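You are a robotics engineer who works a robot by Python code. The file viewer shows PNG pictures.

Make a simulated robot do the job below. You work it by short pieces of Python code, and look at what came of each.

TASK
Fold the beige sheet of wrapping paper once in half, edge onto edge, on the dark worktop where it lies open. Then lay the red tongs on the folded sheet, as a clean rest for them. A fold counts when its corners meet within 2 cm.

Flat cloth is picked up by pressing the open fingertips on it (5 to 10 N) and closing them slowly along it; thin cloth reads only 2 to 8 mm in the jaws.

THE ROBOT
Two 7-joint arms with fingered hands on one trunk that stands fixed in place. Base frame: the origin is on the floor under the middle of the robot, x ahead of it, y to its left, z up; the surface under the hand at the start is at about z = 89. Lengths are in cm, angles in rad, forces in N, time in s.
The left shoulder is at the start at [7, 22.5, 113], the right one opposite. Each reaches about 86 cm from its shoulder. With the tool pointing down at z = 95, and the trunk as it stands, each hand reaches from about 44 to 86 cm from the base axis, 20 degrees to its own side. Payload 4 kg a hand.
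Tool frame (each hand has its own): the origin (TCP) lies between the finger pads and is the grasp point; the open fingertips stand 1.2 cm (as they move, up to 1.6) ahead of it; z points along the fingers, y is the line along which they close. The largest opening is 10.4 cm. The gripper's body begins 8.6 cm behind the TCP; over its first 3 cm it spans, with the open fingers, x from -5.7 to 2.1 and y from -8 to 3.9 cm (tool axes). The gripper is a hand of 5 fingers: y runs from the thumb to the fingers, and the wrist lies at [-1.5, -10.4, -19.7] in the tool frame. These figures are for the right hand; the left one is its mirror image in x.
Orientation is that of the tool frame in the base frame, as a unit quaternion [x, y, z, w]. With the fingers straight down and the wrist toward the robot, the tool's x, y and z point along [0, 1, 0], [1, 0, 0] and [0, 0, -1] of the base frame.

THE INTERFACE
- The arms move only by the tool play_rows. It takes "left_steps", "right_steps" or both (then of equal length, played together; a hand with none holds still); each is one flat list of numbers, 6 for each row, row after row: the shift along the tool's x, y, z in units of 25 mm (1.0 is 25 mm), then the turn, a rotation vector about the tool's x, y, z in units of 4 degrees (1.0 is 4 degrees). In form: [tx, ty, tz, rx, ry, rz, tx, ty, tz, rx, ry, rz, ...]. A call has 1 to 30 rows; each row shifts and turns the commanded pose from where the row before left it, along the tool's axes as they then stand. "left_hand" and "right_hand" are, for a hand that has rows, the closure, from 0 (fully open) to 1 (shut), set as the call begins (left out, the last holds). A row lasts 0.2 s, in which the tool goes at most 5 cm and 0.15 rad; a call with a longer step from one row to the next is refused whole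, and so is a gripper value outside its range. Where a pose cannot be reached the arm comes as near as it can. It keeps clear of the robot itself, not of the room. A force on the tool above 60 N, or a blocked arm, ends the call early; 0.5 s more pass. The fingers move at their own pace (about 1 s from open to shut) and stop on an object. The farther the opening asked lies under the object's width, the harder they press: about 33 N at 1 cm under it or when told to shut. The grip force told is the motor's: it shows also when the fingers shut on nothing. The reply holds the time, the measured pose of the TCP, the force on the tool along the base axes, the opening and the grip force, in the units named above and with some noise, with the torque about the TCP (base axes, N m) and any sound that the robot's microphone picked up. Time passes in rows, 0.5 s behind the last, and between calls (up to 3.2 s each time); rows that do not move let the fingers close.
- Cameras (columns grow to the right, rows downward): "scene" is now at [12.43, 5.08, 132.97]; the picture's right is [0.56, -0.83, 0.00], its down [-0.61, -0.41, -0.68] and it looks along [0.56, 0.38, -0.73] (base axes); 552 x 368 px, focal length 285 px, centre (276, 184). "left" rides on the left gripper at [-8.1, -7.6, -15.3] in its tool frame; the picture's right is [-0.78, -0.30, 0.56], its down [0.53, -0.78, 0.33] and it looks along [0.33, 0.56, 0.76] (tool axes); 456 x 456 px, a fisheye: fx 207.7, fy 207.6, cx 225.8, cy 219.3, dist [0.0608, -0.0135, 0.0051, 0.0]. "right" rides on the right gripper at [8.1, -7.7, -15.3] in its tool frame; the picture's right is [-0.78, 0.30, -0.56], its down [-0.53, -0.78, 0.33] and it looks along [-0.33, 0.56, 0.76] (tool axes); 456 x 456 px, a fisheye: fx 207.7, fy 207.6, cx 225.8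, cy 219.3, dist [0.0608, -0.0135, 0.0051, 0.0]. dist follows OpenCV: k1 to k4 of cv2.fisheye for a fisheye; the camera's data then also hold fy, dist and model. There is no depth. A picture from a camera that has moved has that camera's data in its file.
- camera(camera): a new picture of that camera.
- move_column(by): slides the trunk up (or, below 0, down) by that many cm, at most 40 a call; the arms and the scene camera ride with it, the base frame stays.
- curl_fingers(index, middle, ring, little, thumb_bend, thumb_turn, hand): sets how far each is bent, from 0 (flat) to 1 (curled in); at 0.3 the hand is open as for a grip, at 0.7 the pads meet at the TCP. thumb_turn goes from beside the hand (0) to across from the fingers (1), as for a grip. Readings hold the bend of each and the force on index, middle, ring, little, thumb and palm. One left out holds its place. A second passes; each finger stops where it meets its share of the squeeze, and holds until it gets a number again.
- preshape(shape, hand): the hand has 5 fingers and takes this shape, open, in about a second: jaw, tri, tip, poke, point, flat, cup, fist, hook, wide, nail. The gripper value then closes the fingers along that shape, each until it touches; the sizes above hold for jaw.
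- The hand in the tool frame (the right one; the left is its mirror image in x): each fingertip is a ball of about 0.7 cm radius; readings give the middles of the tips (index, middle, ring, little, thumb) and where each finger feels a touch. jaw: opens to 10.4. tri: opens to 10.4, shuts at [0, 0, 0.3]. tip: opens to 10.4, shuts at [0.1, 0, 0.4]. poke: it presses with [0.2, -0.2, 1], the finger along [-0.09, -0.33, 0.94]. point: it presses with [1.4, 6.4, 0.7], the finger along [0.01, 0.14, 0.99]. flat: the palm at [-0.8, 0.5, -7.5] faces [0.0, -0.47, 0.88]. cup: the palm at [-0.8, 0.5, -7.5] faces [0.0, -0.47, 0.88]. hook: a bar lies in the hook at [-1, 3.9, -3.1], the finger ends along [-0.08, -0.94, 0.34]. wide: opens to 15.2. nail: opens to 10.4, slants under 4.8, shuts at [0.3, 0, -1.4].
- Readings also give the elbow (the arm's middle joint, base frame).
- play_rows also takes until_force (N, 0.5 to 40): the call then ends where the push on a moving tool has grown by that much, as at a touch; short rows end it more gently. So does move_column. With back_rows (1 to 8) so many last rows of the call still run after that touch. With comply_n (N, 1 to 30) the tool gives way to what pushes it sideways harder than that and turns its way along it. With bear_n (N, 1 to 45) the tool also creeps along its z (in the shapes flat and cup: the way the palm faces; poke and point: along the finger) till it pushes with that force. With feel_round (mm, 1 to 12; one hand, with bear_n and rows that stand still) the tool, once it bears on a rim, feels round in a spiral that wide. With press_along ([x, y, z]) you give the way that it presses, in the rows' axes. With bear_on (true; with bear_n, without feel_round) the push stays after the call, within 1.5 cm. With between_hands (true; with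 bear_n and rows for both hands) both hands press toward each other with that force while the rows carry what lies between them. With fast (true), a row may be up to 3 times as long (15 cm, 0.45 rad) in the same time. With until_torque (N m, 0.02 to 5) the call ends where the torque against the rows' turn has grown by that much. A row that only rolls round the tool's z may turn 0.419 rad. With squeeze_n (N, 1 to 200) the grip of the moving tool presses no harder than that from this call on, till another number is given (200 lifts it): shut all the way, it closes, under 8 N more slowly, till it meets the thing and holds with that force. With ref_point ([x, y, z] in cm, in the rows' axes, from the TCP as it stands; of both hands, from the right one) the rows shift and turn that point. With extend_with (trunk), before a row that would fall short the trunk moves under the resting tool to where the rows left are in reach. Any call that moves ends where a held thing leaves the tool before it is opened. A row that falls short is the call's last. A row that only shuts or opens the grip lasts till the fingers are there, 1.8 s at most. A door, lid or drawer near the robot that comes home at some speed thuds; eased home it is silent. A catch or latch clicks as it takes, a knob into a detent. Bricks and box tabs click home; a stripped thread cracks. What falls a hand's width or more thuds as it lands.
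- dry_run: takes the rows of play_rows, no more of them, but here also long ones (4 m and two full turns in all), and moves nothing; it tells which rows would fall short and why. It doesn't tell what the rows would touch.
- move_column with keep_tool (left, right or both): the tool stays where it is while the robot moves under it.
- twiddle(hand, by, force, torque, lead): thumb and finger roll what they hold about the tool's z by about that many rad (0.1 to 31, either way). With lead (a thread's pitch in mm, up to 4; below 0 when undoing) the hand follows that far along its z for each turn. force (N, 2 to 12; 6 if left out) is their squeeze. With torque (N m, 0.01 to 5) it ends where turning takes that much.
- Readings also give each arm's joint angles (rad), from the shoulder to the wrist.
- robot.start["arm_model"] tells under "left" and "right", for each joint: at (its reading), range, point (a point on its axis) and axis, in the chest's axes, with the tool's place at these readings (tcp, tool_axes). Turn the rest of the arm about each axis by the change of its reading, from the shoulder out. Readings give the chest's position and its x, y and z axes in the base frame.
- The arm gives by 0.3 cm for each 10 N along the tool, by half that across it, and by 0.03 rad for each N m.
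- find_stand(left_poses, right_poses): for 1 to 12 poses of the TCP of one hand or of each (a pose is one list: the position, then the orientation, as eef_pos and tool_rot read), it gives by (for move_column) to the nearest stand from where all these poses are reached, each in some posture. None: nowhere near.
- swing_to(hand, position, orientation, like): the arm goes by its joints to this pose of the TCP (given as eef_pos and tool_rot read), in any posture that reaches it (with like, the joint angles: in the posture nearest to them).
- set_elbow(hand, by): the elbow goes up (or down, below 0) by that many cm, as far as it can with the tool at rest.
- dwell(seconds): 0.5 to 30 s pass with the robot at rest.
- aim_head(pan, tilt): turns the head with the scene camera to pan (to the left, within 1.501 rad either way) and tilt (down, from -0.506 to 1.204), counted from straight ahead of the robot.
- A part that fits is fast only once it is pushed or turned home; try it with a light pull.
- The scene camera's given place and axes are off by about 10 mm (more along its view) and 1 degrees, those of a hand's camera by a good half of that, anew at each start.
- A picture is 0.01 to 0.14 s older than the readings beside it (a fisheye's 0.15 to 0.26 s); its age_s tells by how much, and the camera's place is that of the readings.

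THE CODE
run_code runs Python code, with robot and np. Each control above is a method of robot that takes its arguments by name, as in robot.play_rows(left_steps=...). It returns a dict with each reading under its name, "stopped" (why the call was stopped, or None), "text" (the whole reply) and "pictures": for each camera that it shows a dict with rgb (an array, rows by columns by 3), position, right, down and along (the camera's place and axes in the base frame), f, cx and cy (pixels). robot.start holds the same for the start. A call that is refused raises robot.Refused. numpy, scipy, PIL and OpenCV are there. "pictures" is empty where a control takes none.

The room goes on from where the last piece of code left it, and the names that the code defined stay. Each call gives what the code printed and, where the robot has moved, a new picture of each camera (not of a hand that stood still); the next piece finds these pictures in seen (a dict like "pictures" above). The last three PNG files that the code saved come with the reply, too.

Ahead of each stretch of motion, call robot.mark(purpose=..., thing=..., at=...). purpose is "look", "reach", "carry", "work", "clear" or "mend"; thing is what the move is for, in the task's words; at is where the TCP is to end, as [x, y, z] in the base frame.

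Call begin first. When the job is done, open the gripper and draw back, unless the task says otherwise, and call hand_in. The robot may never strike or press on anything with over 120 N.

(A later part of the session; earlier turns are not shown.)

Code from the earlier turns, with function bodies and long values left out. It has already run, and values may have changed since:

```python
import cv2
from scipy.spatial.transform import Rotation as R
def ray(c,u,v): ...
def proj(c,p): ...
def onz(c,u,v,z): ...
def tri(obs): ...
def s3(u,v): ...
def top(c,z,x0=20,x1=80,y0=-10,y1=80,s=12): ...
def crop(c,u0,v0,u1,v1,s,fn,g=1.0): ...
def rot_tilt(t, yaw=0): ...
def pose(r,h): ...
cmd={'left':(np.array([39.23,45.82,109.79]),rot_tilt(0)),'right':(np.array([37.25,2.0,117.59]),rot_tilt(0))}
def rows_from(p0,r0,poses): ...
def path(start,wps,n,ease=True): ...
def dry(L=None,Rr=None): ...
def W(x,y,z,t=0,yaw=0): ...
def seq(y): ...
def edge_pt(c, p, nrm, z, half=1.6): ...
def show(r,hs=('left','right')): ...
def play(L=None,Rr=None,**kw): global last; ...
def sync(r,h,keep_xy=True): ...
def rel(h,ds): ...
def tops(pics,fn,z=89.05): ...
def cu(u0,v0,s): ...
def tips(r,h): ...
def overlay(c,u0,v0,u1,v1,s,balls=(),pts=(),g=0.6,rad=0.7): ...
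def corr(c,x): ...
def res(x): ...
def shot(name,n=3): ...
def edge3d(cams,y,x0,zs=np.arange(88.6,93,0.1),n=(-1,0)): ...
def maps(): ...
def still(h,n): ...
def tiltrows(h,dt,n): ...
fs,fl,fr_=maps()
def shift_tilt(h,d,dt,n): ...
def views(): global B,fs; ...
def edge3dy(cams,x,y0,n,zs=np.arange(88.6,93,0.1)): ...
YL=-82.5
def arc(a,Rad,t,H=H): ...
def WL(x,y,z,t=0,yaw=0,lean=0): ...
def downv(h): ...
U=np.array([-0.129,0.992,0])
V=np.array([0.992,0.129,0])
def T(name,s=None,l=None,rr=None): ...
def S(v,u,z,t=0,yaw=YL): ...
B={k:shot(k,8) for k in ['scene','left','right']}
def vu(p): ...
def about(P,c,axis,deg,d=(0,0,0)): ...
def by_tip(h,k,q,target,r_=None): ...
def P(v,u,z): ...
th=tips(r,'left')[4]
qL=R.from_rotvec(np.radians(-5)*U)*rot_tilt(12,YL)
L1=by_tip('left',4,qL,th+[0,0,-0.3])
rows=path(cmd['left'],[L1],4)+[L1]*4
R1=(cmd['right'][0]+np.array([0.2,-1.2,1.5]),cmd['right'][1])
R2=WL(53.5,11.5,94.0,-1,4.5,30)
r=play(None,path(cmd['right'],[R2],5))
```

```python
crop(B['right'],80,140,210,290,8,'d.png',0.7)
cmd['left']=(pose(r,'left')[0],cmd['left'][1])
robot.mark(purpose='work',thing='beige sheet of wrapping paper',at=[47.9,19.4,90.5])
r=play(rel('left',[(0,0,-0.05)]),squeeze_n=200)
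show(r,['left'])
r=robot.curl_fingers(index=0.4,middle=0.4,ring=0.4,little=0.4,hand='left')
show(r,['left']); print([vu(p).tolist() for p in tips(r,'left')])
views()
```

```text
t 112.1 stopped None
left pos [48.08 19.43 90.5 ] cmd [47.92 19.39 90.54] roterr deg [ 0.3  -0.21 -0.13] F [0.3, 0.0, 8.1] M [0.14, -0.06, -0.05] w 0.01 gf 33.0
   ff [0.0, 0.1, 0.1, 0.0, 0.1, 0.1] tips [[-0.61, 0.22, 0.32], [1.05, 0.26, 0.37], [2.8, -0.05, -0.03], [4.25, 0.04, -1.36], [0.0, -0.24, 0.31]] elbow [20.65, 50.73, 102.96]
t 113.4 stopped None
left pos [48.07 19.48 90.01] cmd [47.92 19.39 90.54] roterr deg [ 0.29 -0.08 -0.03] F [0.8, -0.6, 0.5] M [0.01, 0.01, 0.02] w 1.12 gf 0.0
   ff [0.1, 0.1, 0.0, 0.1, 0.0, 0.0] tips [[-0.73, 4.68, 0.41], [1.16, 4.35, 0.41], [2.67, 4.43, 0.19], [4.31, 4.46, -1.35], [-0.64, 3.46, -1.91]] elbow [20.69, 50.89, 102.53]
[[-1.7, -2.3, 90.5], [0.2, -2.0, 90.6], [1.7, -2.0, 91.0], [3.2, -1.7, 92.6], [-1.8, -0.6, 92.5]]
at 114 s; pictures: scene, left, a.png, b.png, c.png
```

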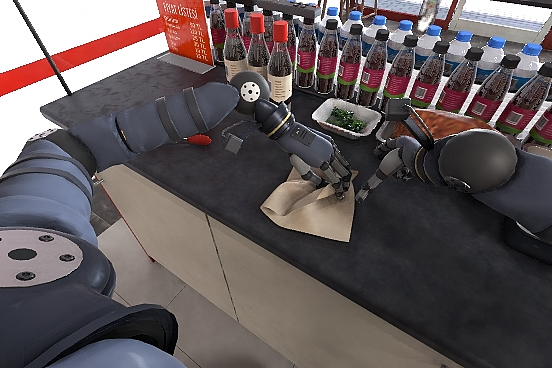

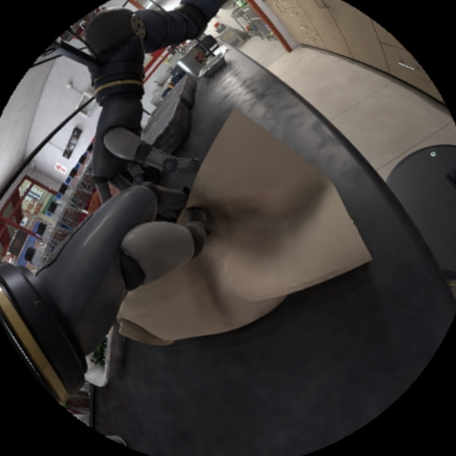

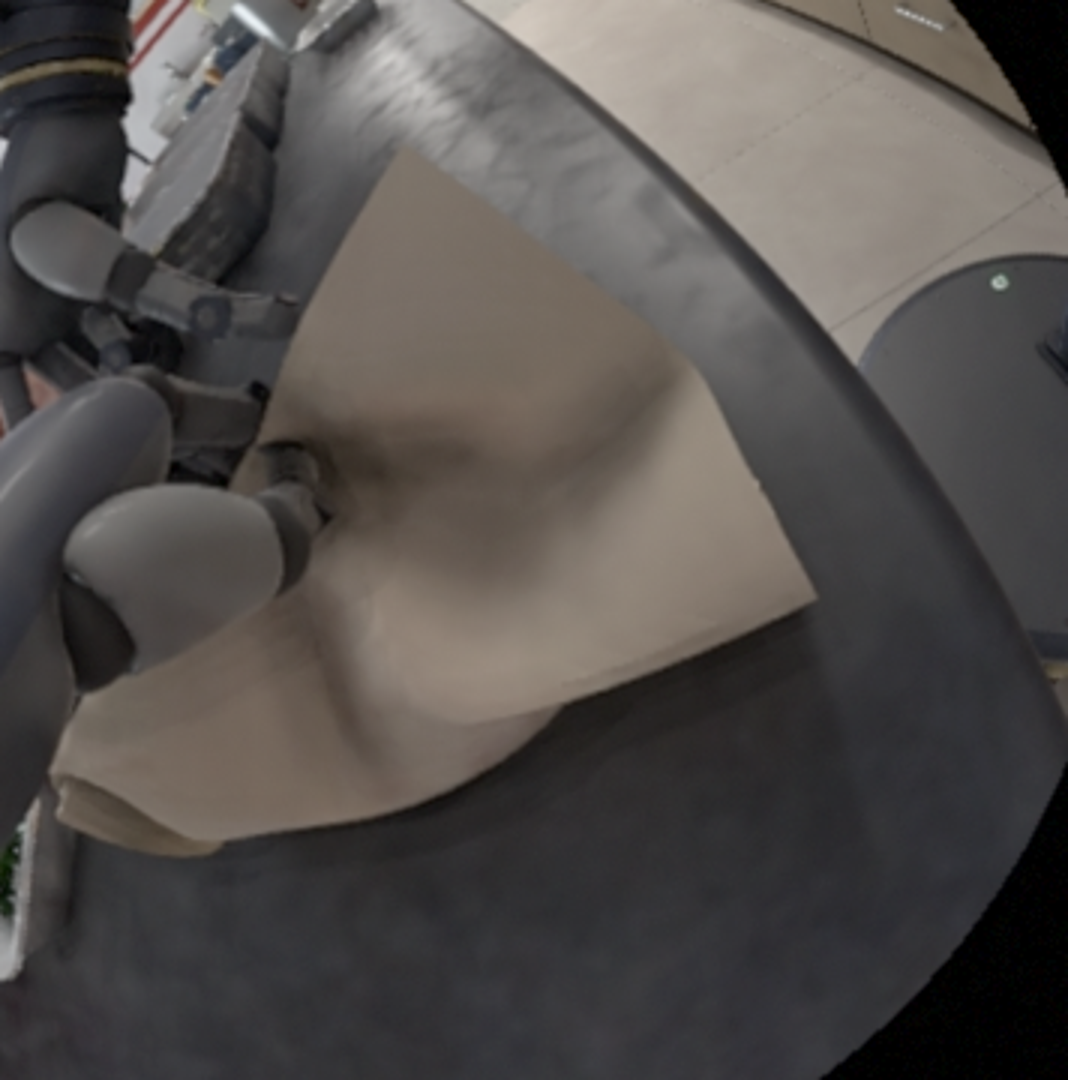

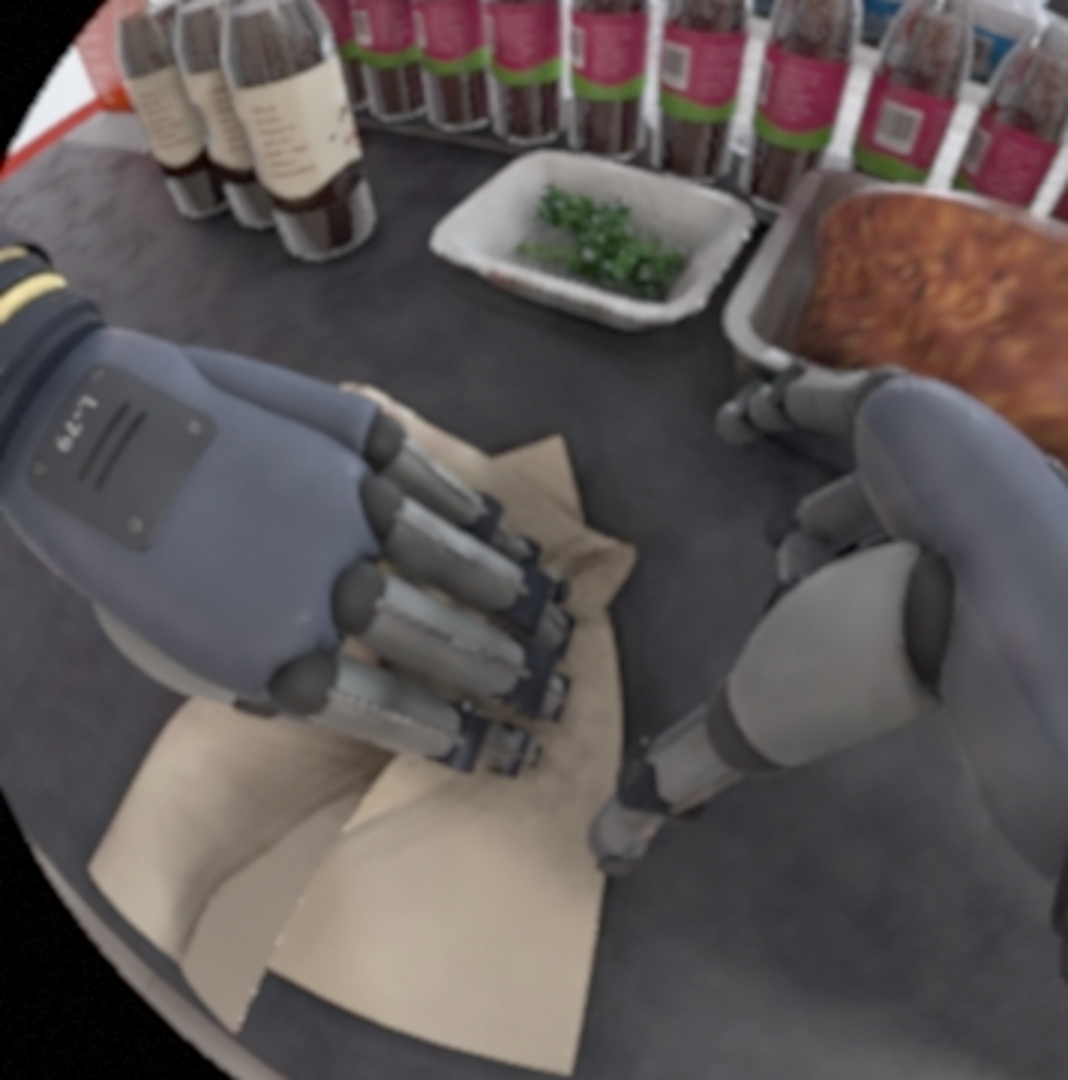

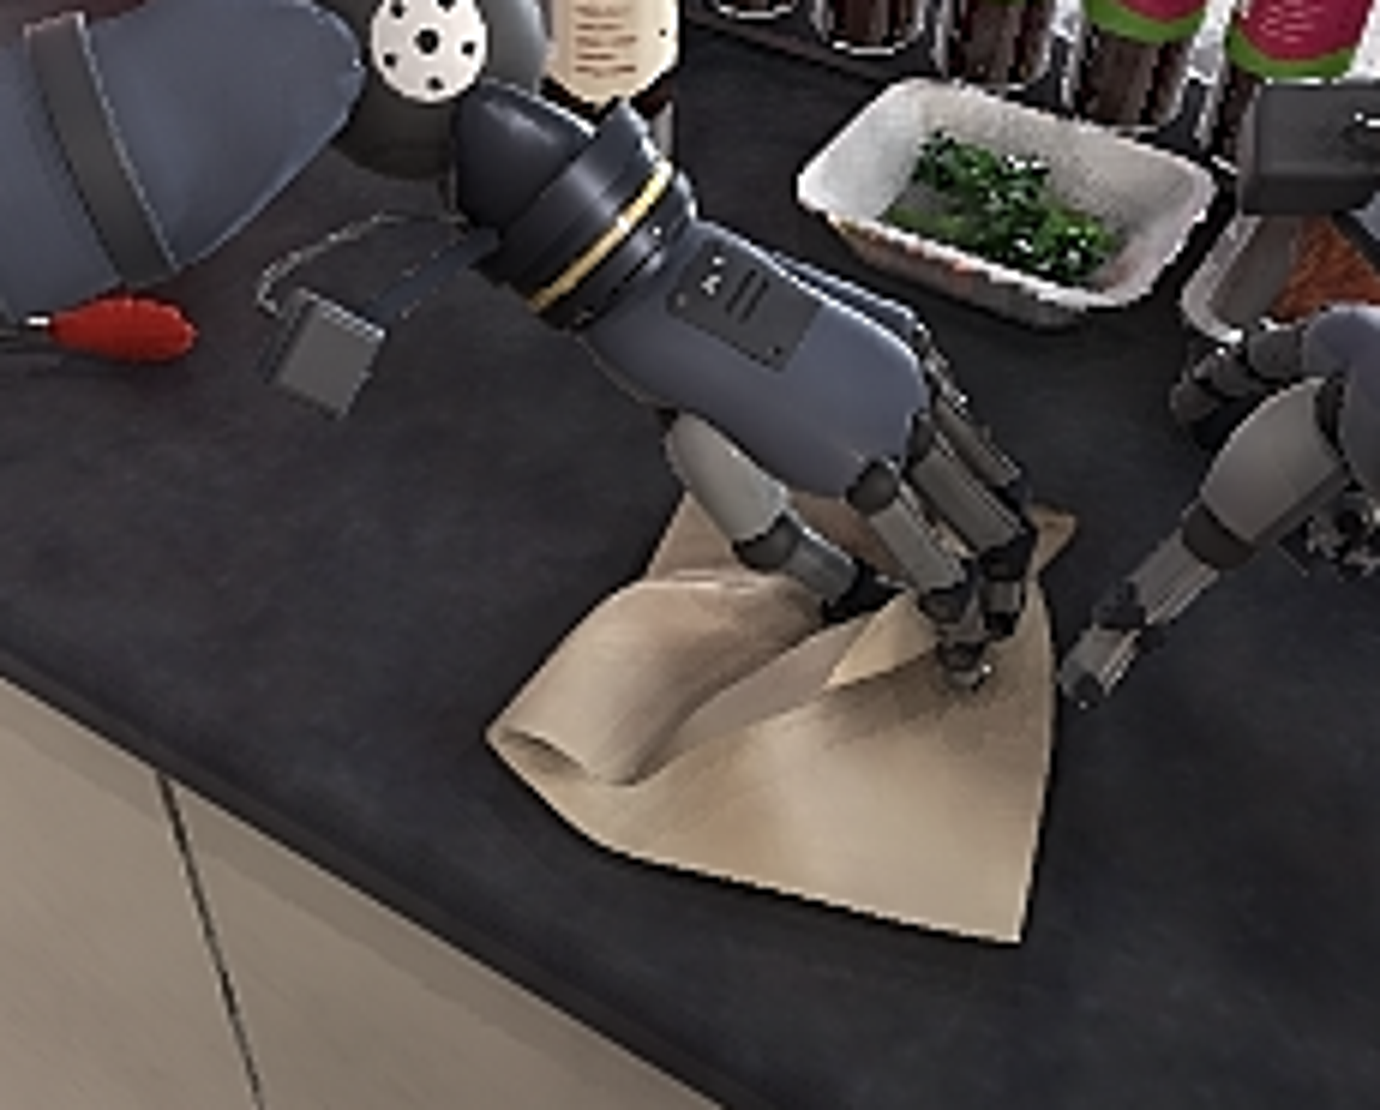

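```python
print({k:v for k,v in r.items() if k not in('text','pictures')})
cmd['left']=(pose(r,'left')[0],cmd['left'][1])
rows=path(cmd['left'],[W(48.3,20.0,96,10,-82),W(48,24,103.5,5,-70),W(47,34,105,0,-35)],13)
print(dry(rows,None))
```

```text
{'stopped': None, 't': 113.4, 'left_eef_pos': [48.07, 19.48, 90.01], 'left_tool_rot': [0.992, 0.06, 0.051, 0.099], 'left_contact_force': [0.8, -0.6, 0.5], 'left_mean force': [-0.02, 0.62, 3.54], 'left_moment': [0.01, 0.01, 0.02], 'left_grip_width': 1.12, 'left_grasp_force': 0.0, 'left_shape': 'fingers', 'left_bend': [0.39, 0.41, 0.41, 0.43, 0.87, 0.86], 'left_finger forces': [0.1, 0.1, 0.0, 0.1, 0.0, 0.0], 'left_fingertips': [[-0.73, 4.68, 0.41], [1.16, 4.35, 0.41], [2.67, 4.43, 0.19], [4.31, 4.46, -1.35], [-0.64, 3.46, -1.91]], 'left_joint angles': [0.853, 1.075, -0.838, 1.876, 1.869, -1.096, -0.92], 'left_elbow': [20.69, 50.89, 102.53], 'right_eef_pos': [53.67, 11.5, 93.73], 'right_tool_rot': [0.654, 0.711, 0.171, -0.196], 'right_contact_force': [0.5, 0.2, 1.2], 'right_mean force': [0.15, -0.19, -0.08], 'right_moment': [-0.01, -0.01, 0.0], 'right_grip_width': 12.25, 'right_grasp_force': 0.0, 'right_shape': 'fingers', 'right_bend': [0.25, 1.0, 1.0, 1.0, 0.1, 0.97], 'right_finger forces': [0.1, 0.0, 0.1, 0.0, 0.1, 0.1], 'right_fingertips': [[0.61, 6.85, -0.28], [-1.0, -0.68, -5.74], [-2.5, -1.03, -6.29], [-3.64, -0.99, -6.66], [0.03, -6.91, -0.35]], 'right_joint angles': [1.363, 0.316, -1.417, 1.778, -2.321, 1.127, -1.513], 'right_elbow': [38.59, -30.73, 106.7], 'trunk travel left (down, up)': [-62.5, 31.5], 'chest position': [-0.01, 0.05, 113.11], 'chest axes': [[1.0, 0.0, -0.0001], [0.0, 1.0, -0.0001], [0.0001, 0.0001, 1.0]], 'head pan, tilt': [0.599, 0.826]}
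every row is in reach
left fingertips at the last pose, as now bent (base frame): [[50.6, 30.5, 104.8], [51.3, 32.2, 104.7], [52.3, 33.5, 105.1], [53.3, 34.7, 106.5], [49.5, 31.2, 107.1]]
at 114 s; pictures: scene
```

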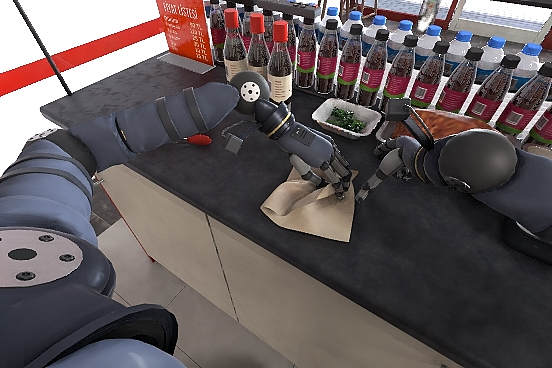

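```python
robot.mark(purpose='mend',thing='beige sheet of wrapping paper',at=[47,34,105])
r=play(rows,left_hand=0.0)
show(r,['left'])
if r['stopped']: cmd['left']=pose(r,'left')
FOC=np.array([48,20,92.])
views()
```

```text
t 116.7 stopped None
left pos [ 46.97  33.95 105.21] cmd [ 47.  34. 105.] roterr deg [0.2  0.11 0.03] F [-0.9, 0.0, 0.4] M [-0.01, 0.04, -0.02] w 10.32 gf 0.1
   ff [0.1, 0.0, 0.0, 0.0, 0.0, 0.1] tips [[-0.7, 5.7, 0.4], [1.09, 5.89, 0.4], [2.79, 6.0, 0.13], [4.26, 5.48, -1.83], [0.03, -5.92, 0.23]] elbow [15.04, 54.73, 111.58]
at 118 s; pictures: scene, left, a.png, b.png, c.png
```

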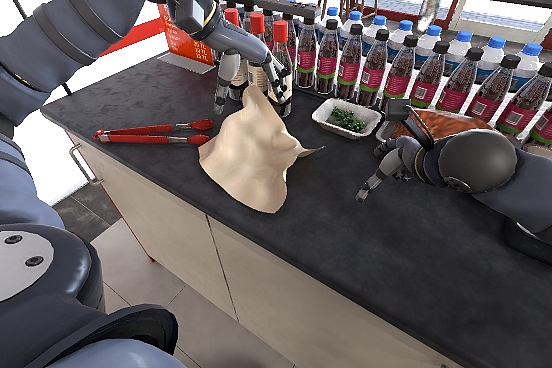

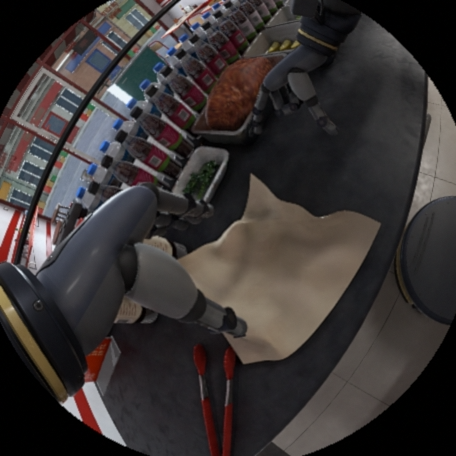

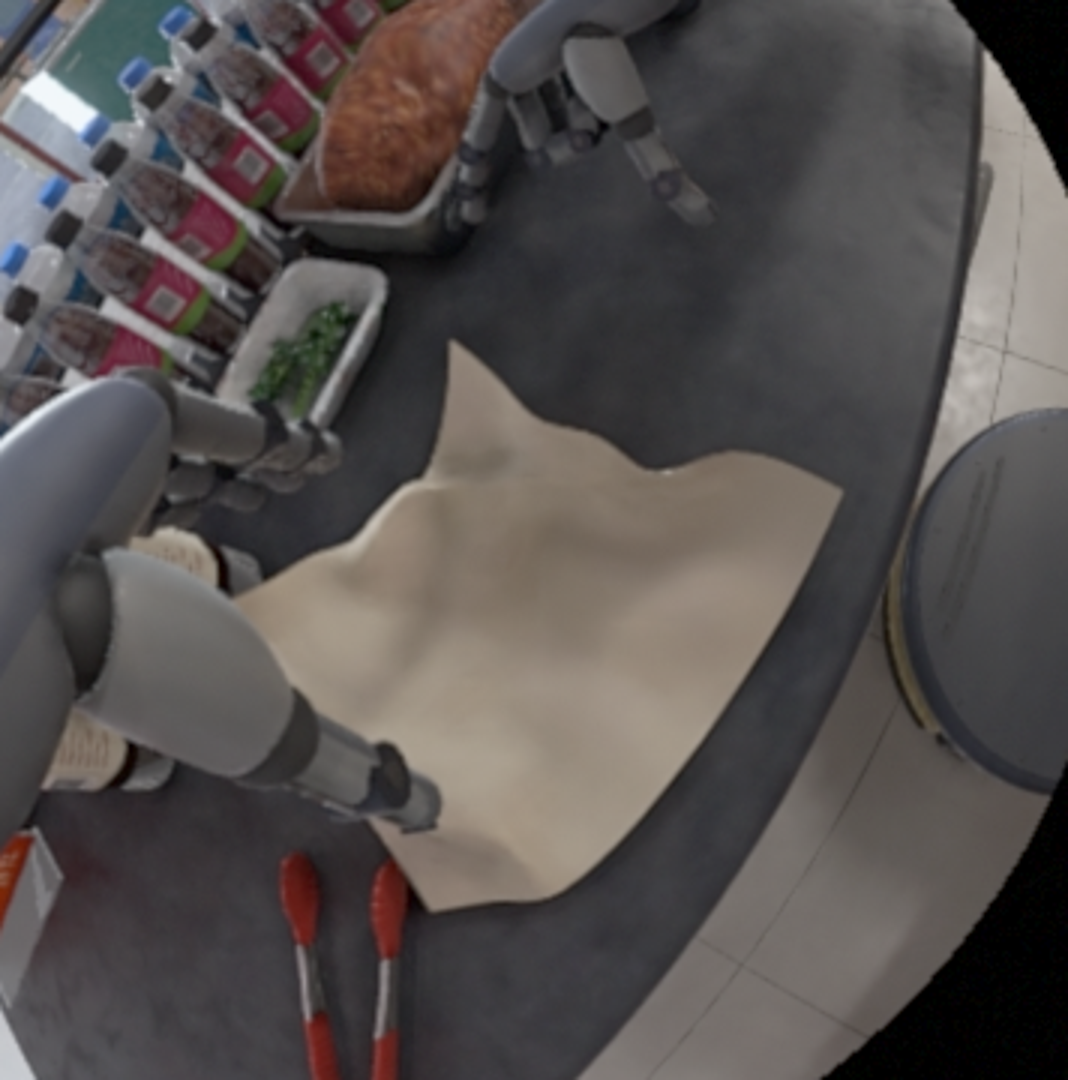

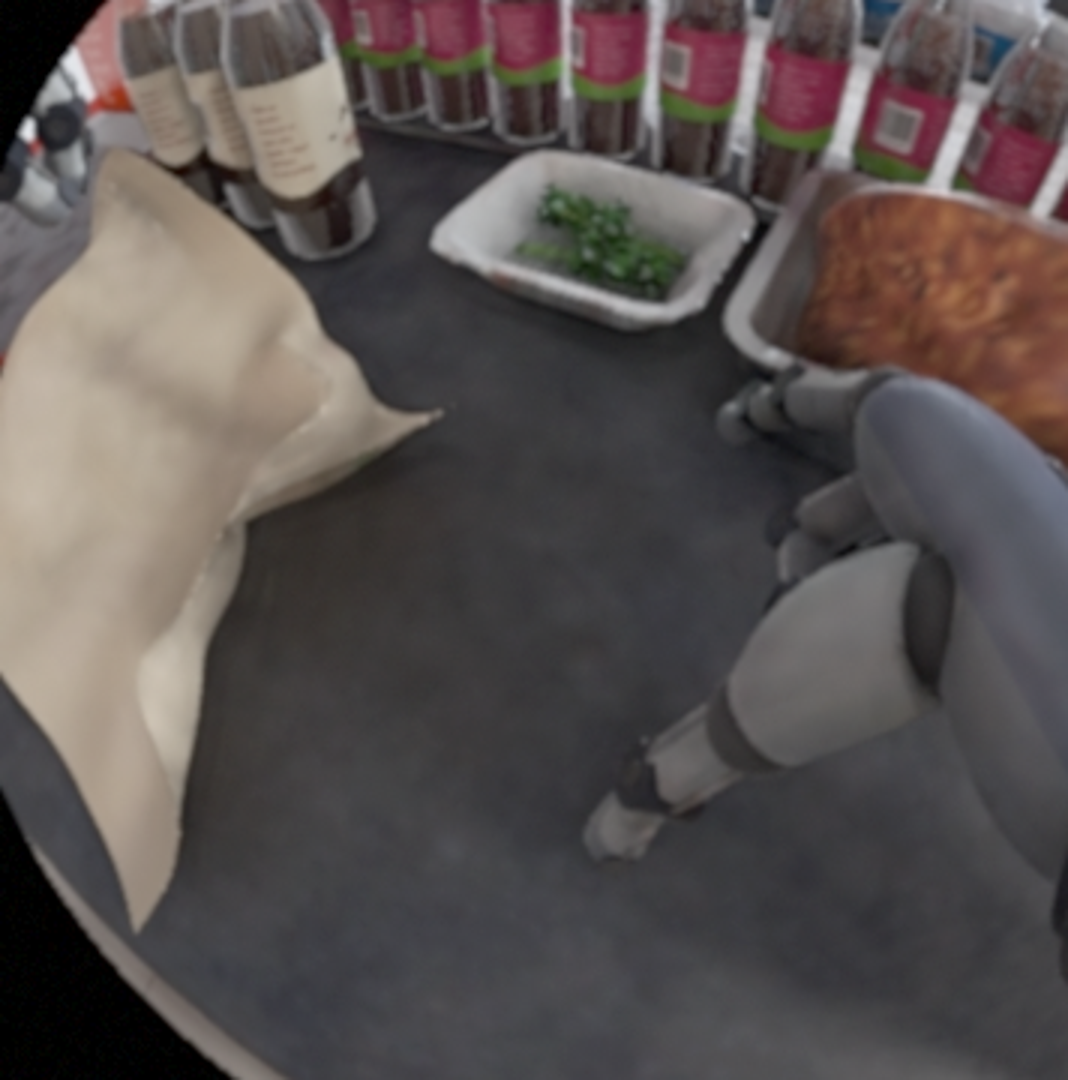

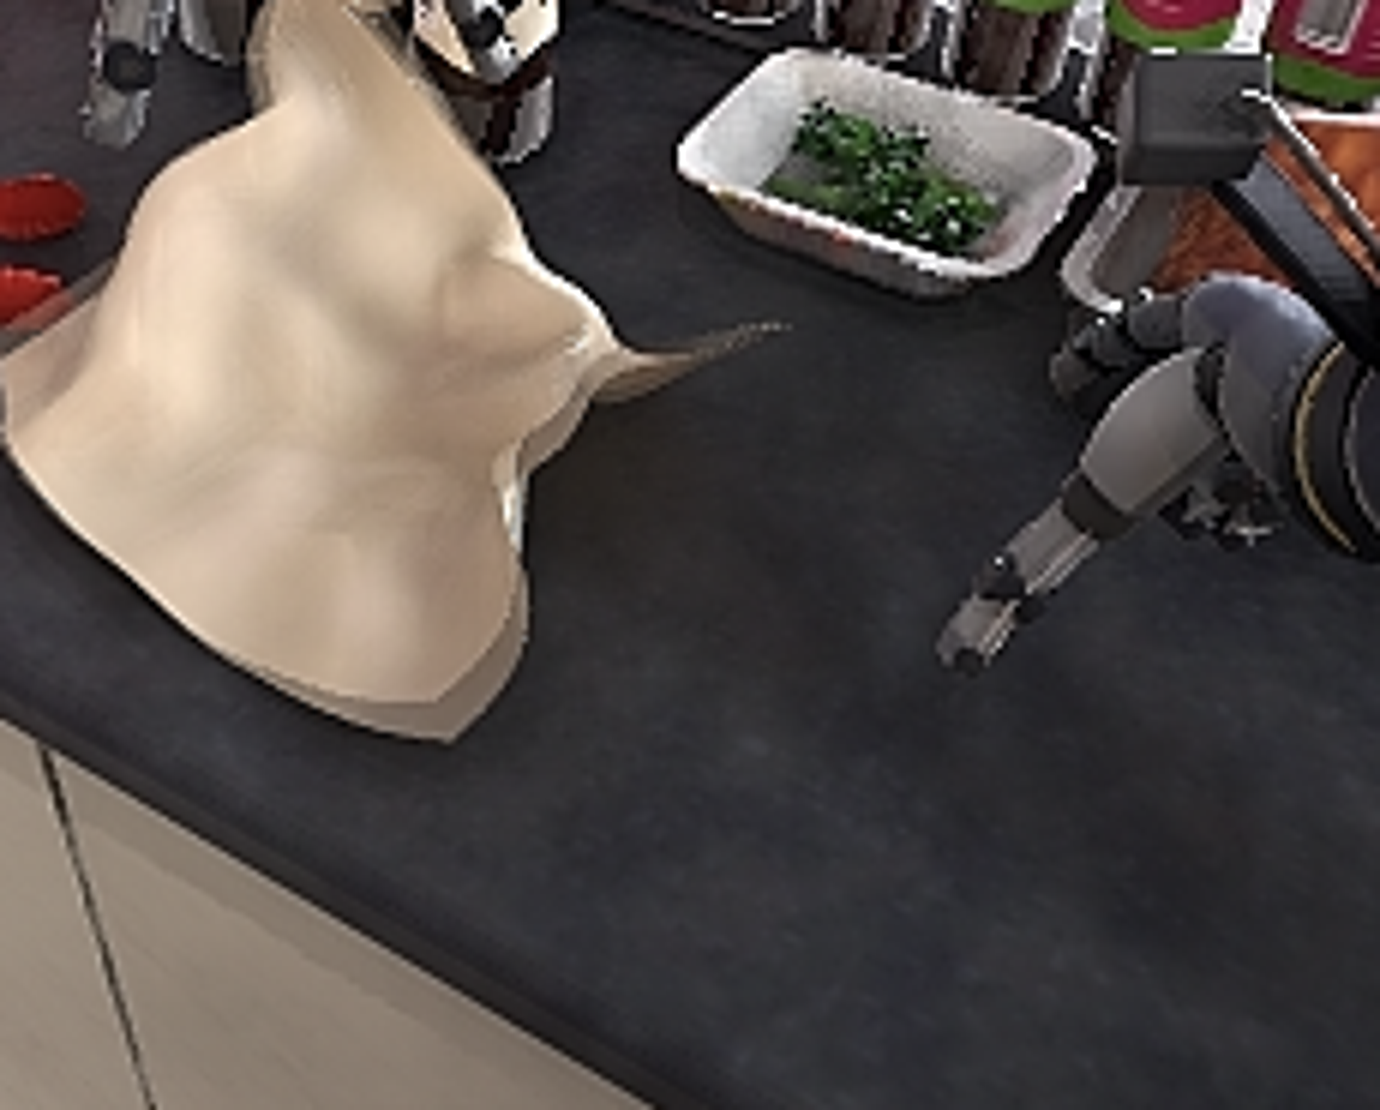

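```python
r=robot.dwell(seconds=1.0)
FOC=np.array([47,33,92.])
views()
crop(B['left'],140,130,420,410,4,'a.png',0.7); crop(B['right'],0,80,200,400,4,'b.png',0.7)
```

```text
at 119 s; pictures: scene, c.png, a.png, b.png
```

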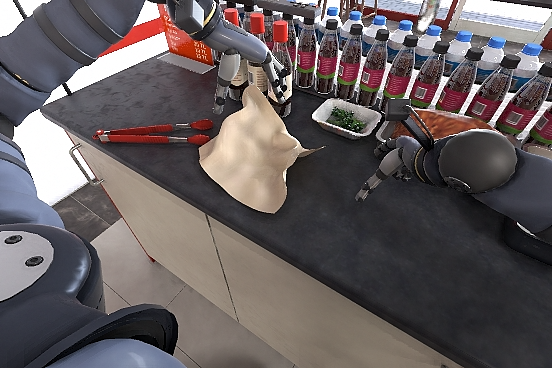

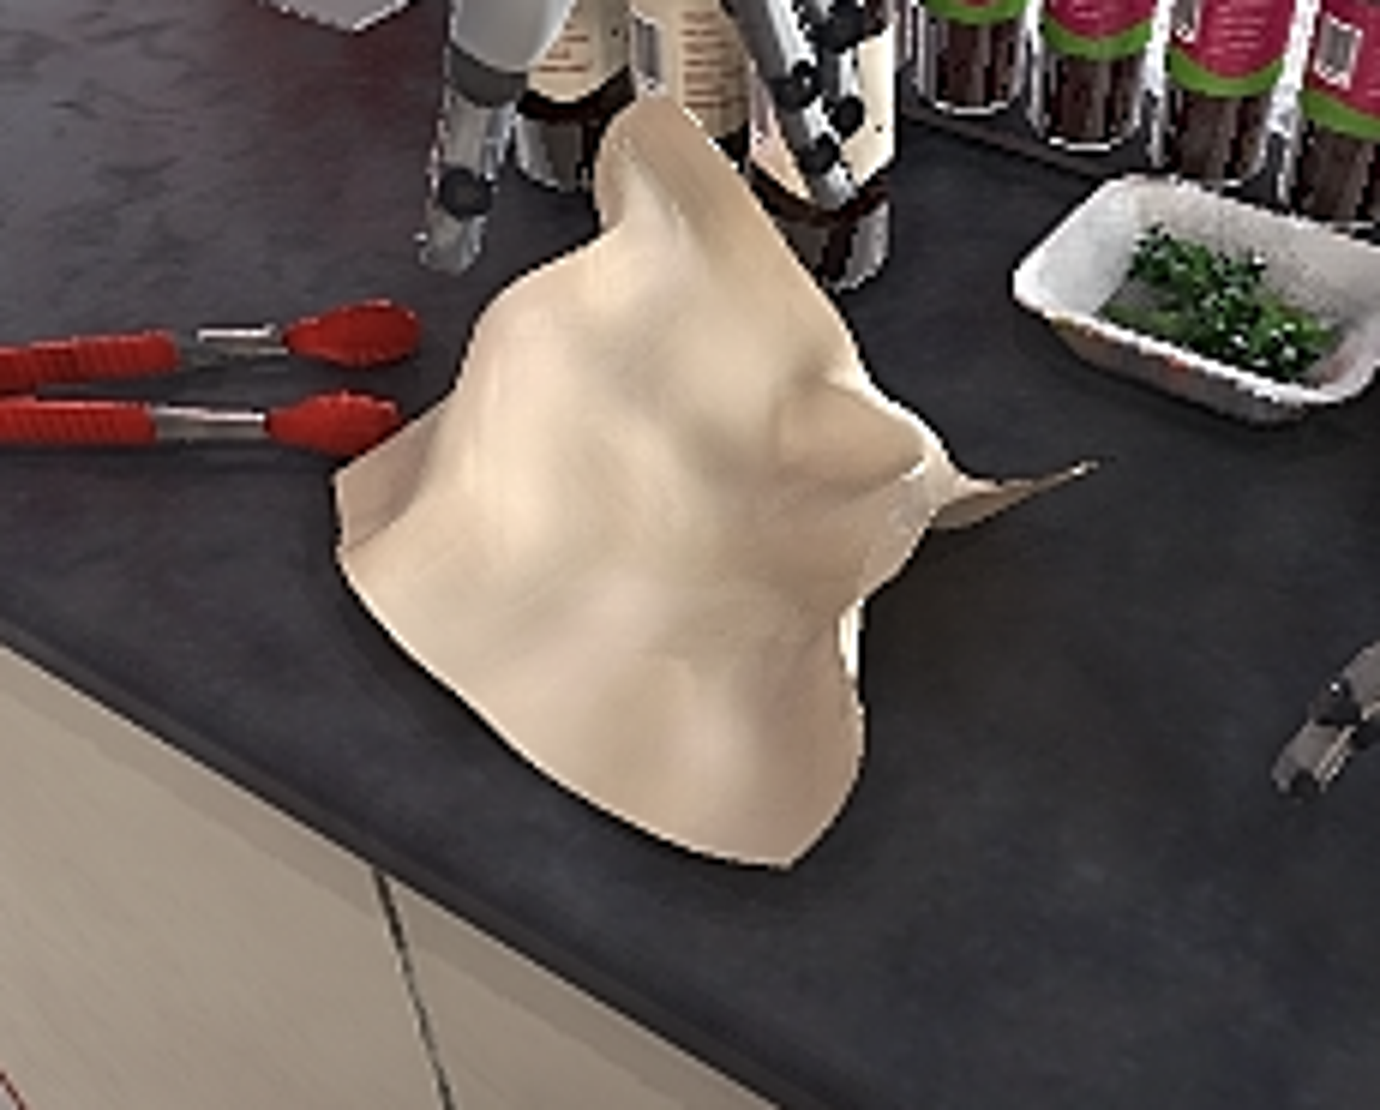

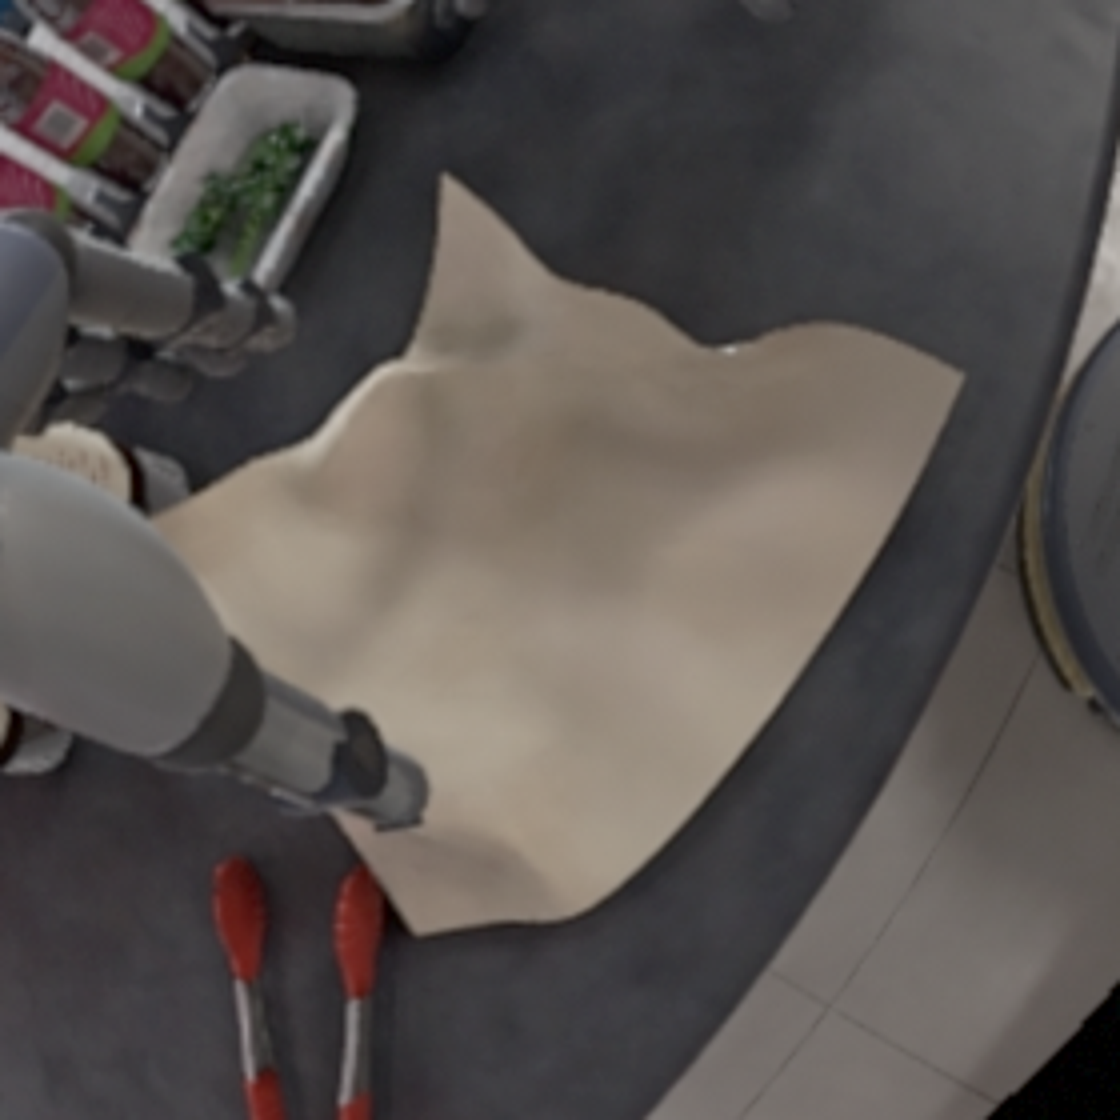

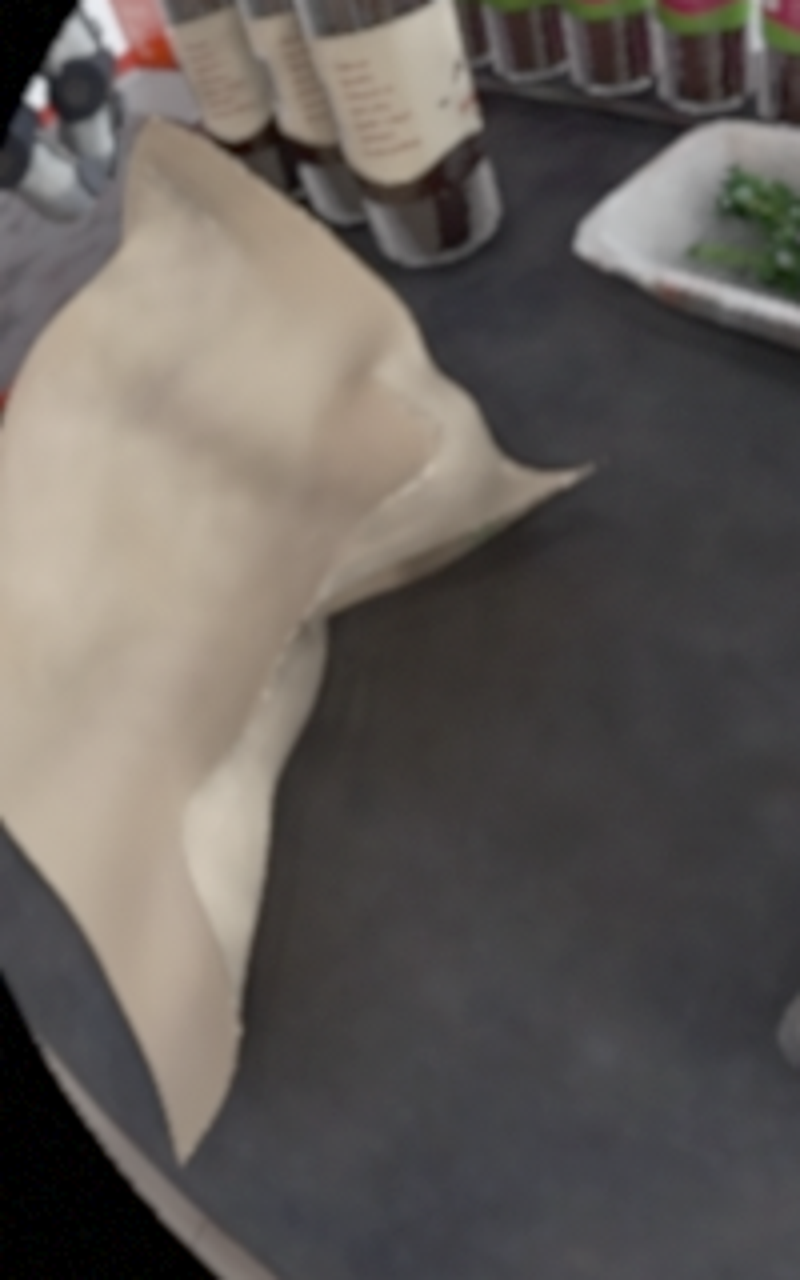

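```python
zl,zr=cu(140,130,4),cu(0,80,4)
def T2(name,s=None,l=None,rr=None):
    o=[]
    if s: o.append((B['scene'],*fs(*s)))
    if l: o.append((B['left'],*zl(*l)))
    if rr: o.append((B['right'],*zr(*rr)))
    p,e=tri(o); print(name,np.round(p,1),'err',np.round(np.abs(e).max(),1)); return p
NR=T2('NR',(792,866),(965,374),(185,1165))
FR=T2('FR',(1098,464),(445,172),(597,466))
NL=T2('NL',(333,475),(417,936))
FL=T2('FL',(650,95),None,(153,117))
DN=T2('dent',(340,560),(575,916))
print(np.linalg.norm(NR-FR),np.linalg.norm(NL-FL),np.linalg.norm(NR-NL),np.linalg.norm(FR-FL),np.linalg.norm(NR-DN),np.linalg.norm(DN-NL),np.linalg.norm(NR-FL),np.linalg.norm(NL-FR))
from scipy import ndimage as ndi
def mask(c,seed):
    a=cv2.GaussianBlur(c['rgb'].astype(np.float32),(0,0),0.6)
    Rr,G,Bl=a[...,0],a[...,1],a[...,2]
    m=(Rr>70)&(Rr-Bl>12)&(Rr-G<0.3*Rr)&(G>Bl)
    m|=(a.min(-1)>190)&ndi.binary_dilation(m,iterations=2)
    m=ndi.binary_opening(m,iterations=1)
    lab,n=ndi.label(m); u,v=proj(c,seed).astype(int)
    return ndi.binary_fill_holes(lab==lab[v,u])
Ms={k:mask(B[k],np.array([44,33,90.])) for k in B}
print({k:int(m.sum()) for k,m in Ms.items()})
def match(px,others=('scene','right')):
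    c=B['left']; d=ray(c,*zl(*px)); zs_=np.arange(88.5,103,0.1)
    pts=c['position']+np.outer((zs_-c['position'][2])/d[2],d)
    out=[]
    for k in others:
        sd=ndi.distance_transform_edt(Ms[k])-ndi.distance_transform_edt(~Ms[k])
        uv=proj(B[k],pts); s=ndi.map_coordinates(sd,[uv[:,1],uv[:,0]],order=1)
        i=np.where(np.diff(np.sign(s))!=0)[0]
        out.append([np.round(pts[j],1).tolist() for j in i])
    return out
for px in [(900,345),(830,322),(780,332),(720,350),(670,325),(620,297),(555,278),(500,222),(435,260),(420,330),(400,358),(370,378),(315,440),(250,465),(160,518),(920,470),(850,600),(760,730),(670,840)]:
    print(px,match(px))
```

```text
NR [36.4 21.9 93. ] err 1.7
FR [56.1 21.7 94.8] err 2.2
NL [44.3 48.5 89.9] err 0.2
FL [ 58.4  42.8 101. ] err 0.1
dent [39.5 42.8 92. ] err 0.4
19.76723433085115 18.82398705080945 27.885240984992343 22.184972841229868 21.1939905385283 7.690835767891356 31.43399452900091 29.67608685175721
{'scene': 8667, 'left': 19612, 'right': 17626}
(900, 345) [[[38.7, 21.8, 92.8]], [[38.7, 21.8, 92.8], [38.5, 22.5, 94.9], [38.2, 23.6, 98.1]]]
(830, 322) [[[40.9, 22.2, 93.7]], [[40.9, 22.2, 93.7], [40.3, 23.3, 97.1], [39.9, 24.0, 99.0]]]
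(780, 332) [[[42.3, 23.0, 93.7], [42.3, 23.1, 93.9], [42.2, 23.2, 94.2]], [[42.4, 23.0, 93.5], [41.1, 24.5, 98.5], [41.0, 24.7, 99.2]]]
(720, 350) [[[43.9, 24.3, 93.7]], [[44.1, 24.1, 93.1], [42.2, 25.7, 99.4]]]
(670, 325) [[[45.2, 24.5, 95.5]], [[45.7, 24.2, 94.2], [43.3, 25.8, 100.3]]]
(620, 297) [[[47.0, 24.3, 95.8]], [[47.4, 24.1, 94.9], [44.4, 25.8, 101.3]]]
(555, 278) [[[50.0, 24.1, 94.8]], [[49.5, 24.4, 95.6], [45.7, 26.2, 102.3]]]
(500, 222) [[], [[52.9, 22.9, 95.1]]]
(435, 260) [[], [[55.8, 24.7, 93.8]]]
(420, 330) [[[57.5, 27.1, 90.2], [50.1, 28.4, 100.3]], [[58.2, 26.9, 89.3], [58.0, 27.0, 89.5]]]
(400, 358) [[[58.6, 28.5, 89.1], [57.3, 28.6, 90.8], [54.6, 28.9, 94.5], [54.4, 28.9, 94.7], [54.2, 28.9, 95.0], [51.8, 29.2, 98.2]], [[58.0, 28.5, 89.9], [48.4, 29.5, 102.8]]]
(370, 378) [[[53.1, 30.2, 97.5]], [[58.8, 29.9, 90.1], [49.1, 30.3, 102.6]]]
(315, 440) [[], [[60.2, 33.6, 89.9], [50.4, 32.5, 101.9]]]
(250, 465) [[[61.6, 36.0, 91.5]], [[61.4, 35.9, 91.7], [52.7, 34.2, 101.3]]]
(160, 518) [[[63.3, 40.1, 93.4]], [[60.5, 39.1, 96.1], [54.7, 37.2, 101.7]]]
(920, 470) [[[36.7, 24.9, 90.8]], [[36.8, 24.4, 88.7], [36.7, 25.0, 91.4], [36.6, 25.9, 95.8]]]
(850, 600) [[[37.2, 29.5, 89.3]], [[37.1, 29.5, 89.9], [37.0, 29.7, 93.7]]]
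(760, 730) [[[37.8, 34.7, 89.3]], [[37.7, 34.6, 90.4], [37.7, 34.5, 91.3]]]
(670, 840) [[[38.5, 39.4, 90.1], [37.5, 35.9, 102.0]], [[38.6, 39.7, 88.9]]]
at 119 s; pictures: none, as the robot has not moved
```

```python
am=robot.start['arm_model']
import json
print(json.dumps(am)[:3000])
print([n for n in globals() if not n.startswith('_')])
```

```text
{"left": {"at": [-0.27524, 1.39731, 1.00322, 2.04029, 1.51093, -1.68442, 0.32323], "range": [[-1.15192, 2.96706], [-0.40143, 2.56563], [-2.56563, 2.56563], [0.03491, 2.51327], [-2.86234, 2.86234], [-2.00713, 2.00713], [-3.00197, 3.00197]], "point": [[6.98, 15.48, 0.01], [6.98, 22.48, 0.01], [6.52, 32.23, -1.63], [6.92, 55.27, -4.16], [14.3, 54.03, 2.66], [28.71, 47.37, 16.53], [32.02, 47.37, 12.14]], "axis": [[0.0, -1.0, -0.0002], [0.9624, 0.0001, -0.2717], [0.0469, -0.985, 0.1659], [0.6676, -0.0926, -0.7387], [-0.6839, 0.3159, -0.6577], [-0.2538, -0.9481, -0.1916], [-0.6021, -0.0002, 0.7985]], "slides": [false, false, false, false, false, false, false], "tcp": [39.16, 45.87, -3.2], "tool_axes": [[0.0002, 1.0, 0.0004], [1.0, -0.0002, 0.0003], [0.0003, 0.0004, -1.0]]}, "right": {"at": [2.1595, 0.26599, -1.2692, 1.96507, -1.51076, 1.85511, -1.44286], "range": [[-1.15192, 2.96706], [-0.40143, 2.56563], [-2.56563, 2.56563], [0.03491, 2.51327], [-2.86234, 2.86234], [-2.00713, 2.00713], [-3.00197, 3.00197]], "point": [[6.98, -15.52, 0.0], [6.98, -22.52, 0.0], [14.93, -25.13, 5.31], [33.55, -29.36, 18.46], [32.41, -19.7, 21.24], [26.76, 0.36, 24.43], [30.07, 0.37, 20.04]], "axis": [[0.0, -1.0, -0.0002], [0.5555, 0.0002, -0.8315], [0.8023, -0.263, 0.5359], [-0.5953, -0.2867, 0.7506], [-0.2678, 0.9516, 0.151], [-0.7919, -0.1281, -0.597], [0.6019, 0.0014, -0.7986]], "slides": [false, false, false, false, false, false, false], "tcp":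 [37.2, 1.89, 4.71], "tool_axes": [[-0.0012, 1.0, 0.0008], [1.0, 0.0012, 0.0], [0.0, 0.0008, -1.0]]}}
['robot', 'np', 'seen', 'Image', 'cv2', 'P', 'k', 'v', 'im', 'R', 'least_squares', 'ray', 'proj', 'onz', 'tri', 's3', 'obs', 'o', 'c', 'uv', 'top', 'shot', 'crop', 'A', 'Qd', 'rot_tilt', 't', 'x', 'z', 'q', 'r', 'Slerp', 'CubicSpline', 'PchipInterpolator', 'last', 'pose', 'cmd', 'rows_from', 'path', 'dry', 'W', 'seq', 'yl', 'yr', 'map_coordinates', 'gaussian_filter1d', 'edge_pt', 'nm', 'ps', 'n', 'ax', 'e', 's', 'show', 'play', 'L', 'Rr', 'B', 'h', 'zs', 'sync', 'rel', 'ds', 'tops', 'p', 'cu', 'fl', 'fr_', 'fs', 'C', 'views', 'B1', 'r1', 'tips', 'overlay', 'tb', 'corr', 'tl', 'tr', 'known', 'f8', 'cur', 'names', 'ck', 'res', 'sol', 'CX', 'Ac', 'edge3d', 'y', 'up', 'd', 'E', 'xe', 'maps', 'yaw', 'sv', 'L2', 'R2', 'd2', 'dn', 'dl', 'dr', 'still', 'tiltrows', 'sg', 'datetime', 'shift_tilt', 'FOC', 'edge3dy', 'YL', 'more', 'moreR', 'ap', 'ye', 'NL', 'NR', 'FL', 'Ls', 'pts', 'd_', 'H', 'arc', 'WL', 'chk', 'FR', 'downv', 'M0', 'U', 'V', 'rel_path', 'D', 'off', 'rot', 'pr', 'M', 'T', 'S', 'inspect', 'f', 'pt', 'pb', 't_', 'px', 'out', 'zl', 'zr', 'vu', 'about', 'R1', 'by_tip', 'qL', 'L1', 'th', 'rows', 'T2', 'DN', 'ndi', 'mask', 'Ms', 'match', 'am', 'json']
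at 119 s; pictures: none, as the robot has not moved
```

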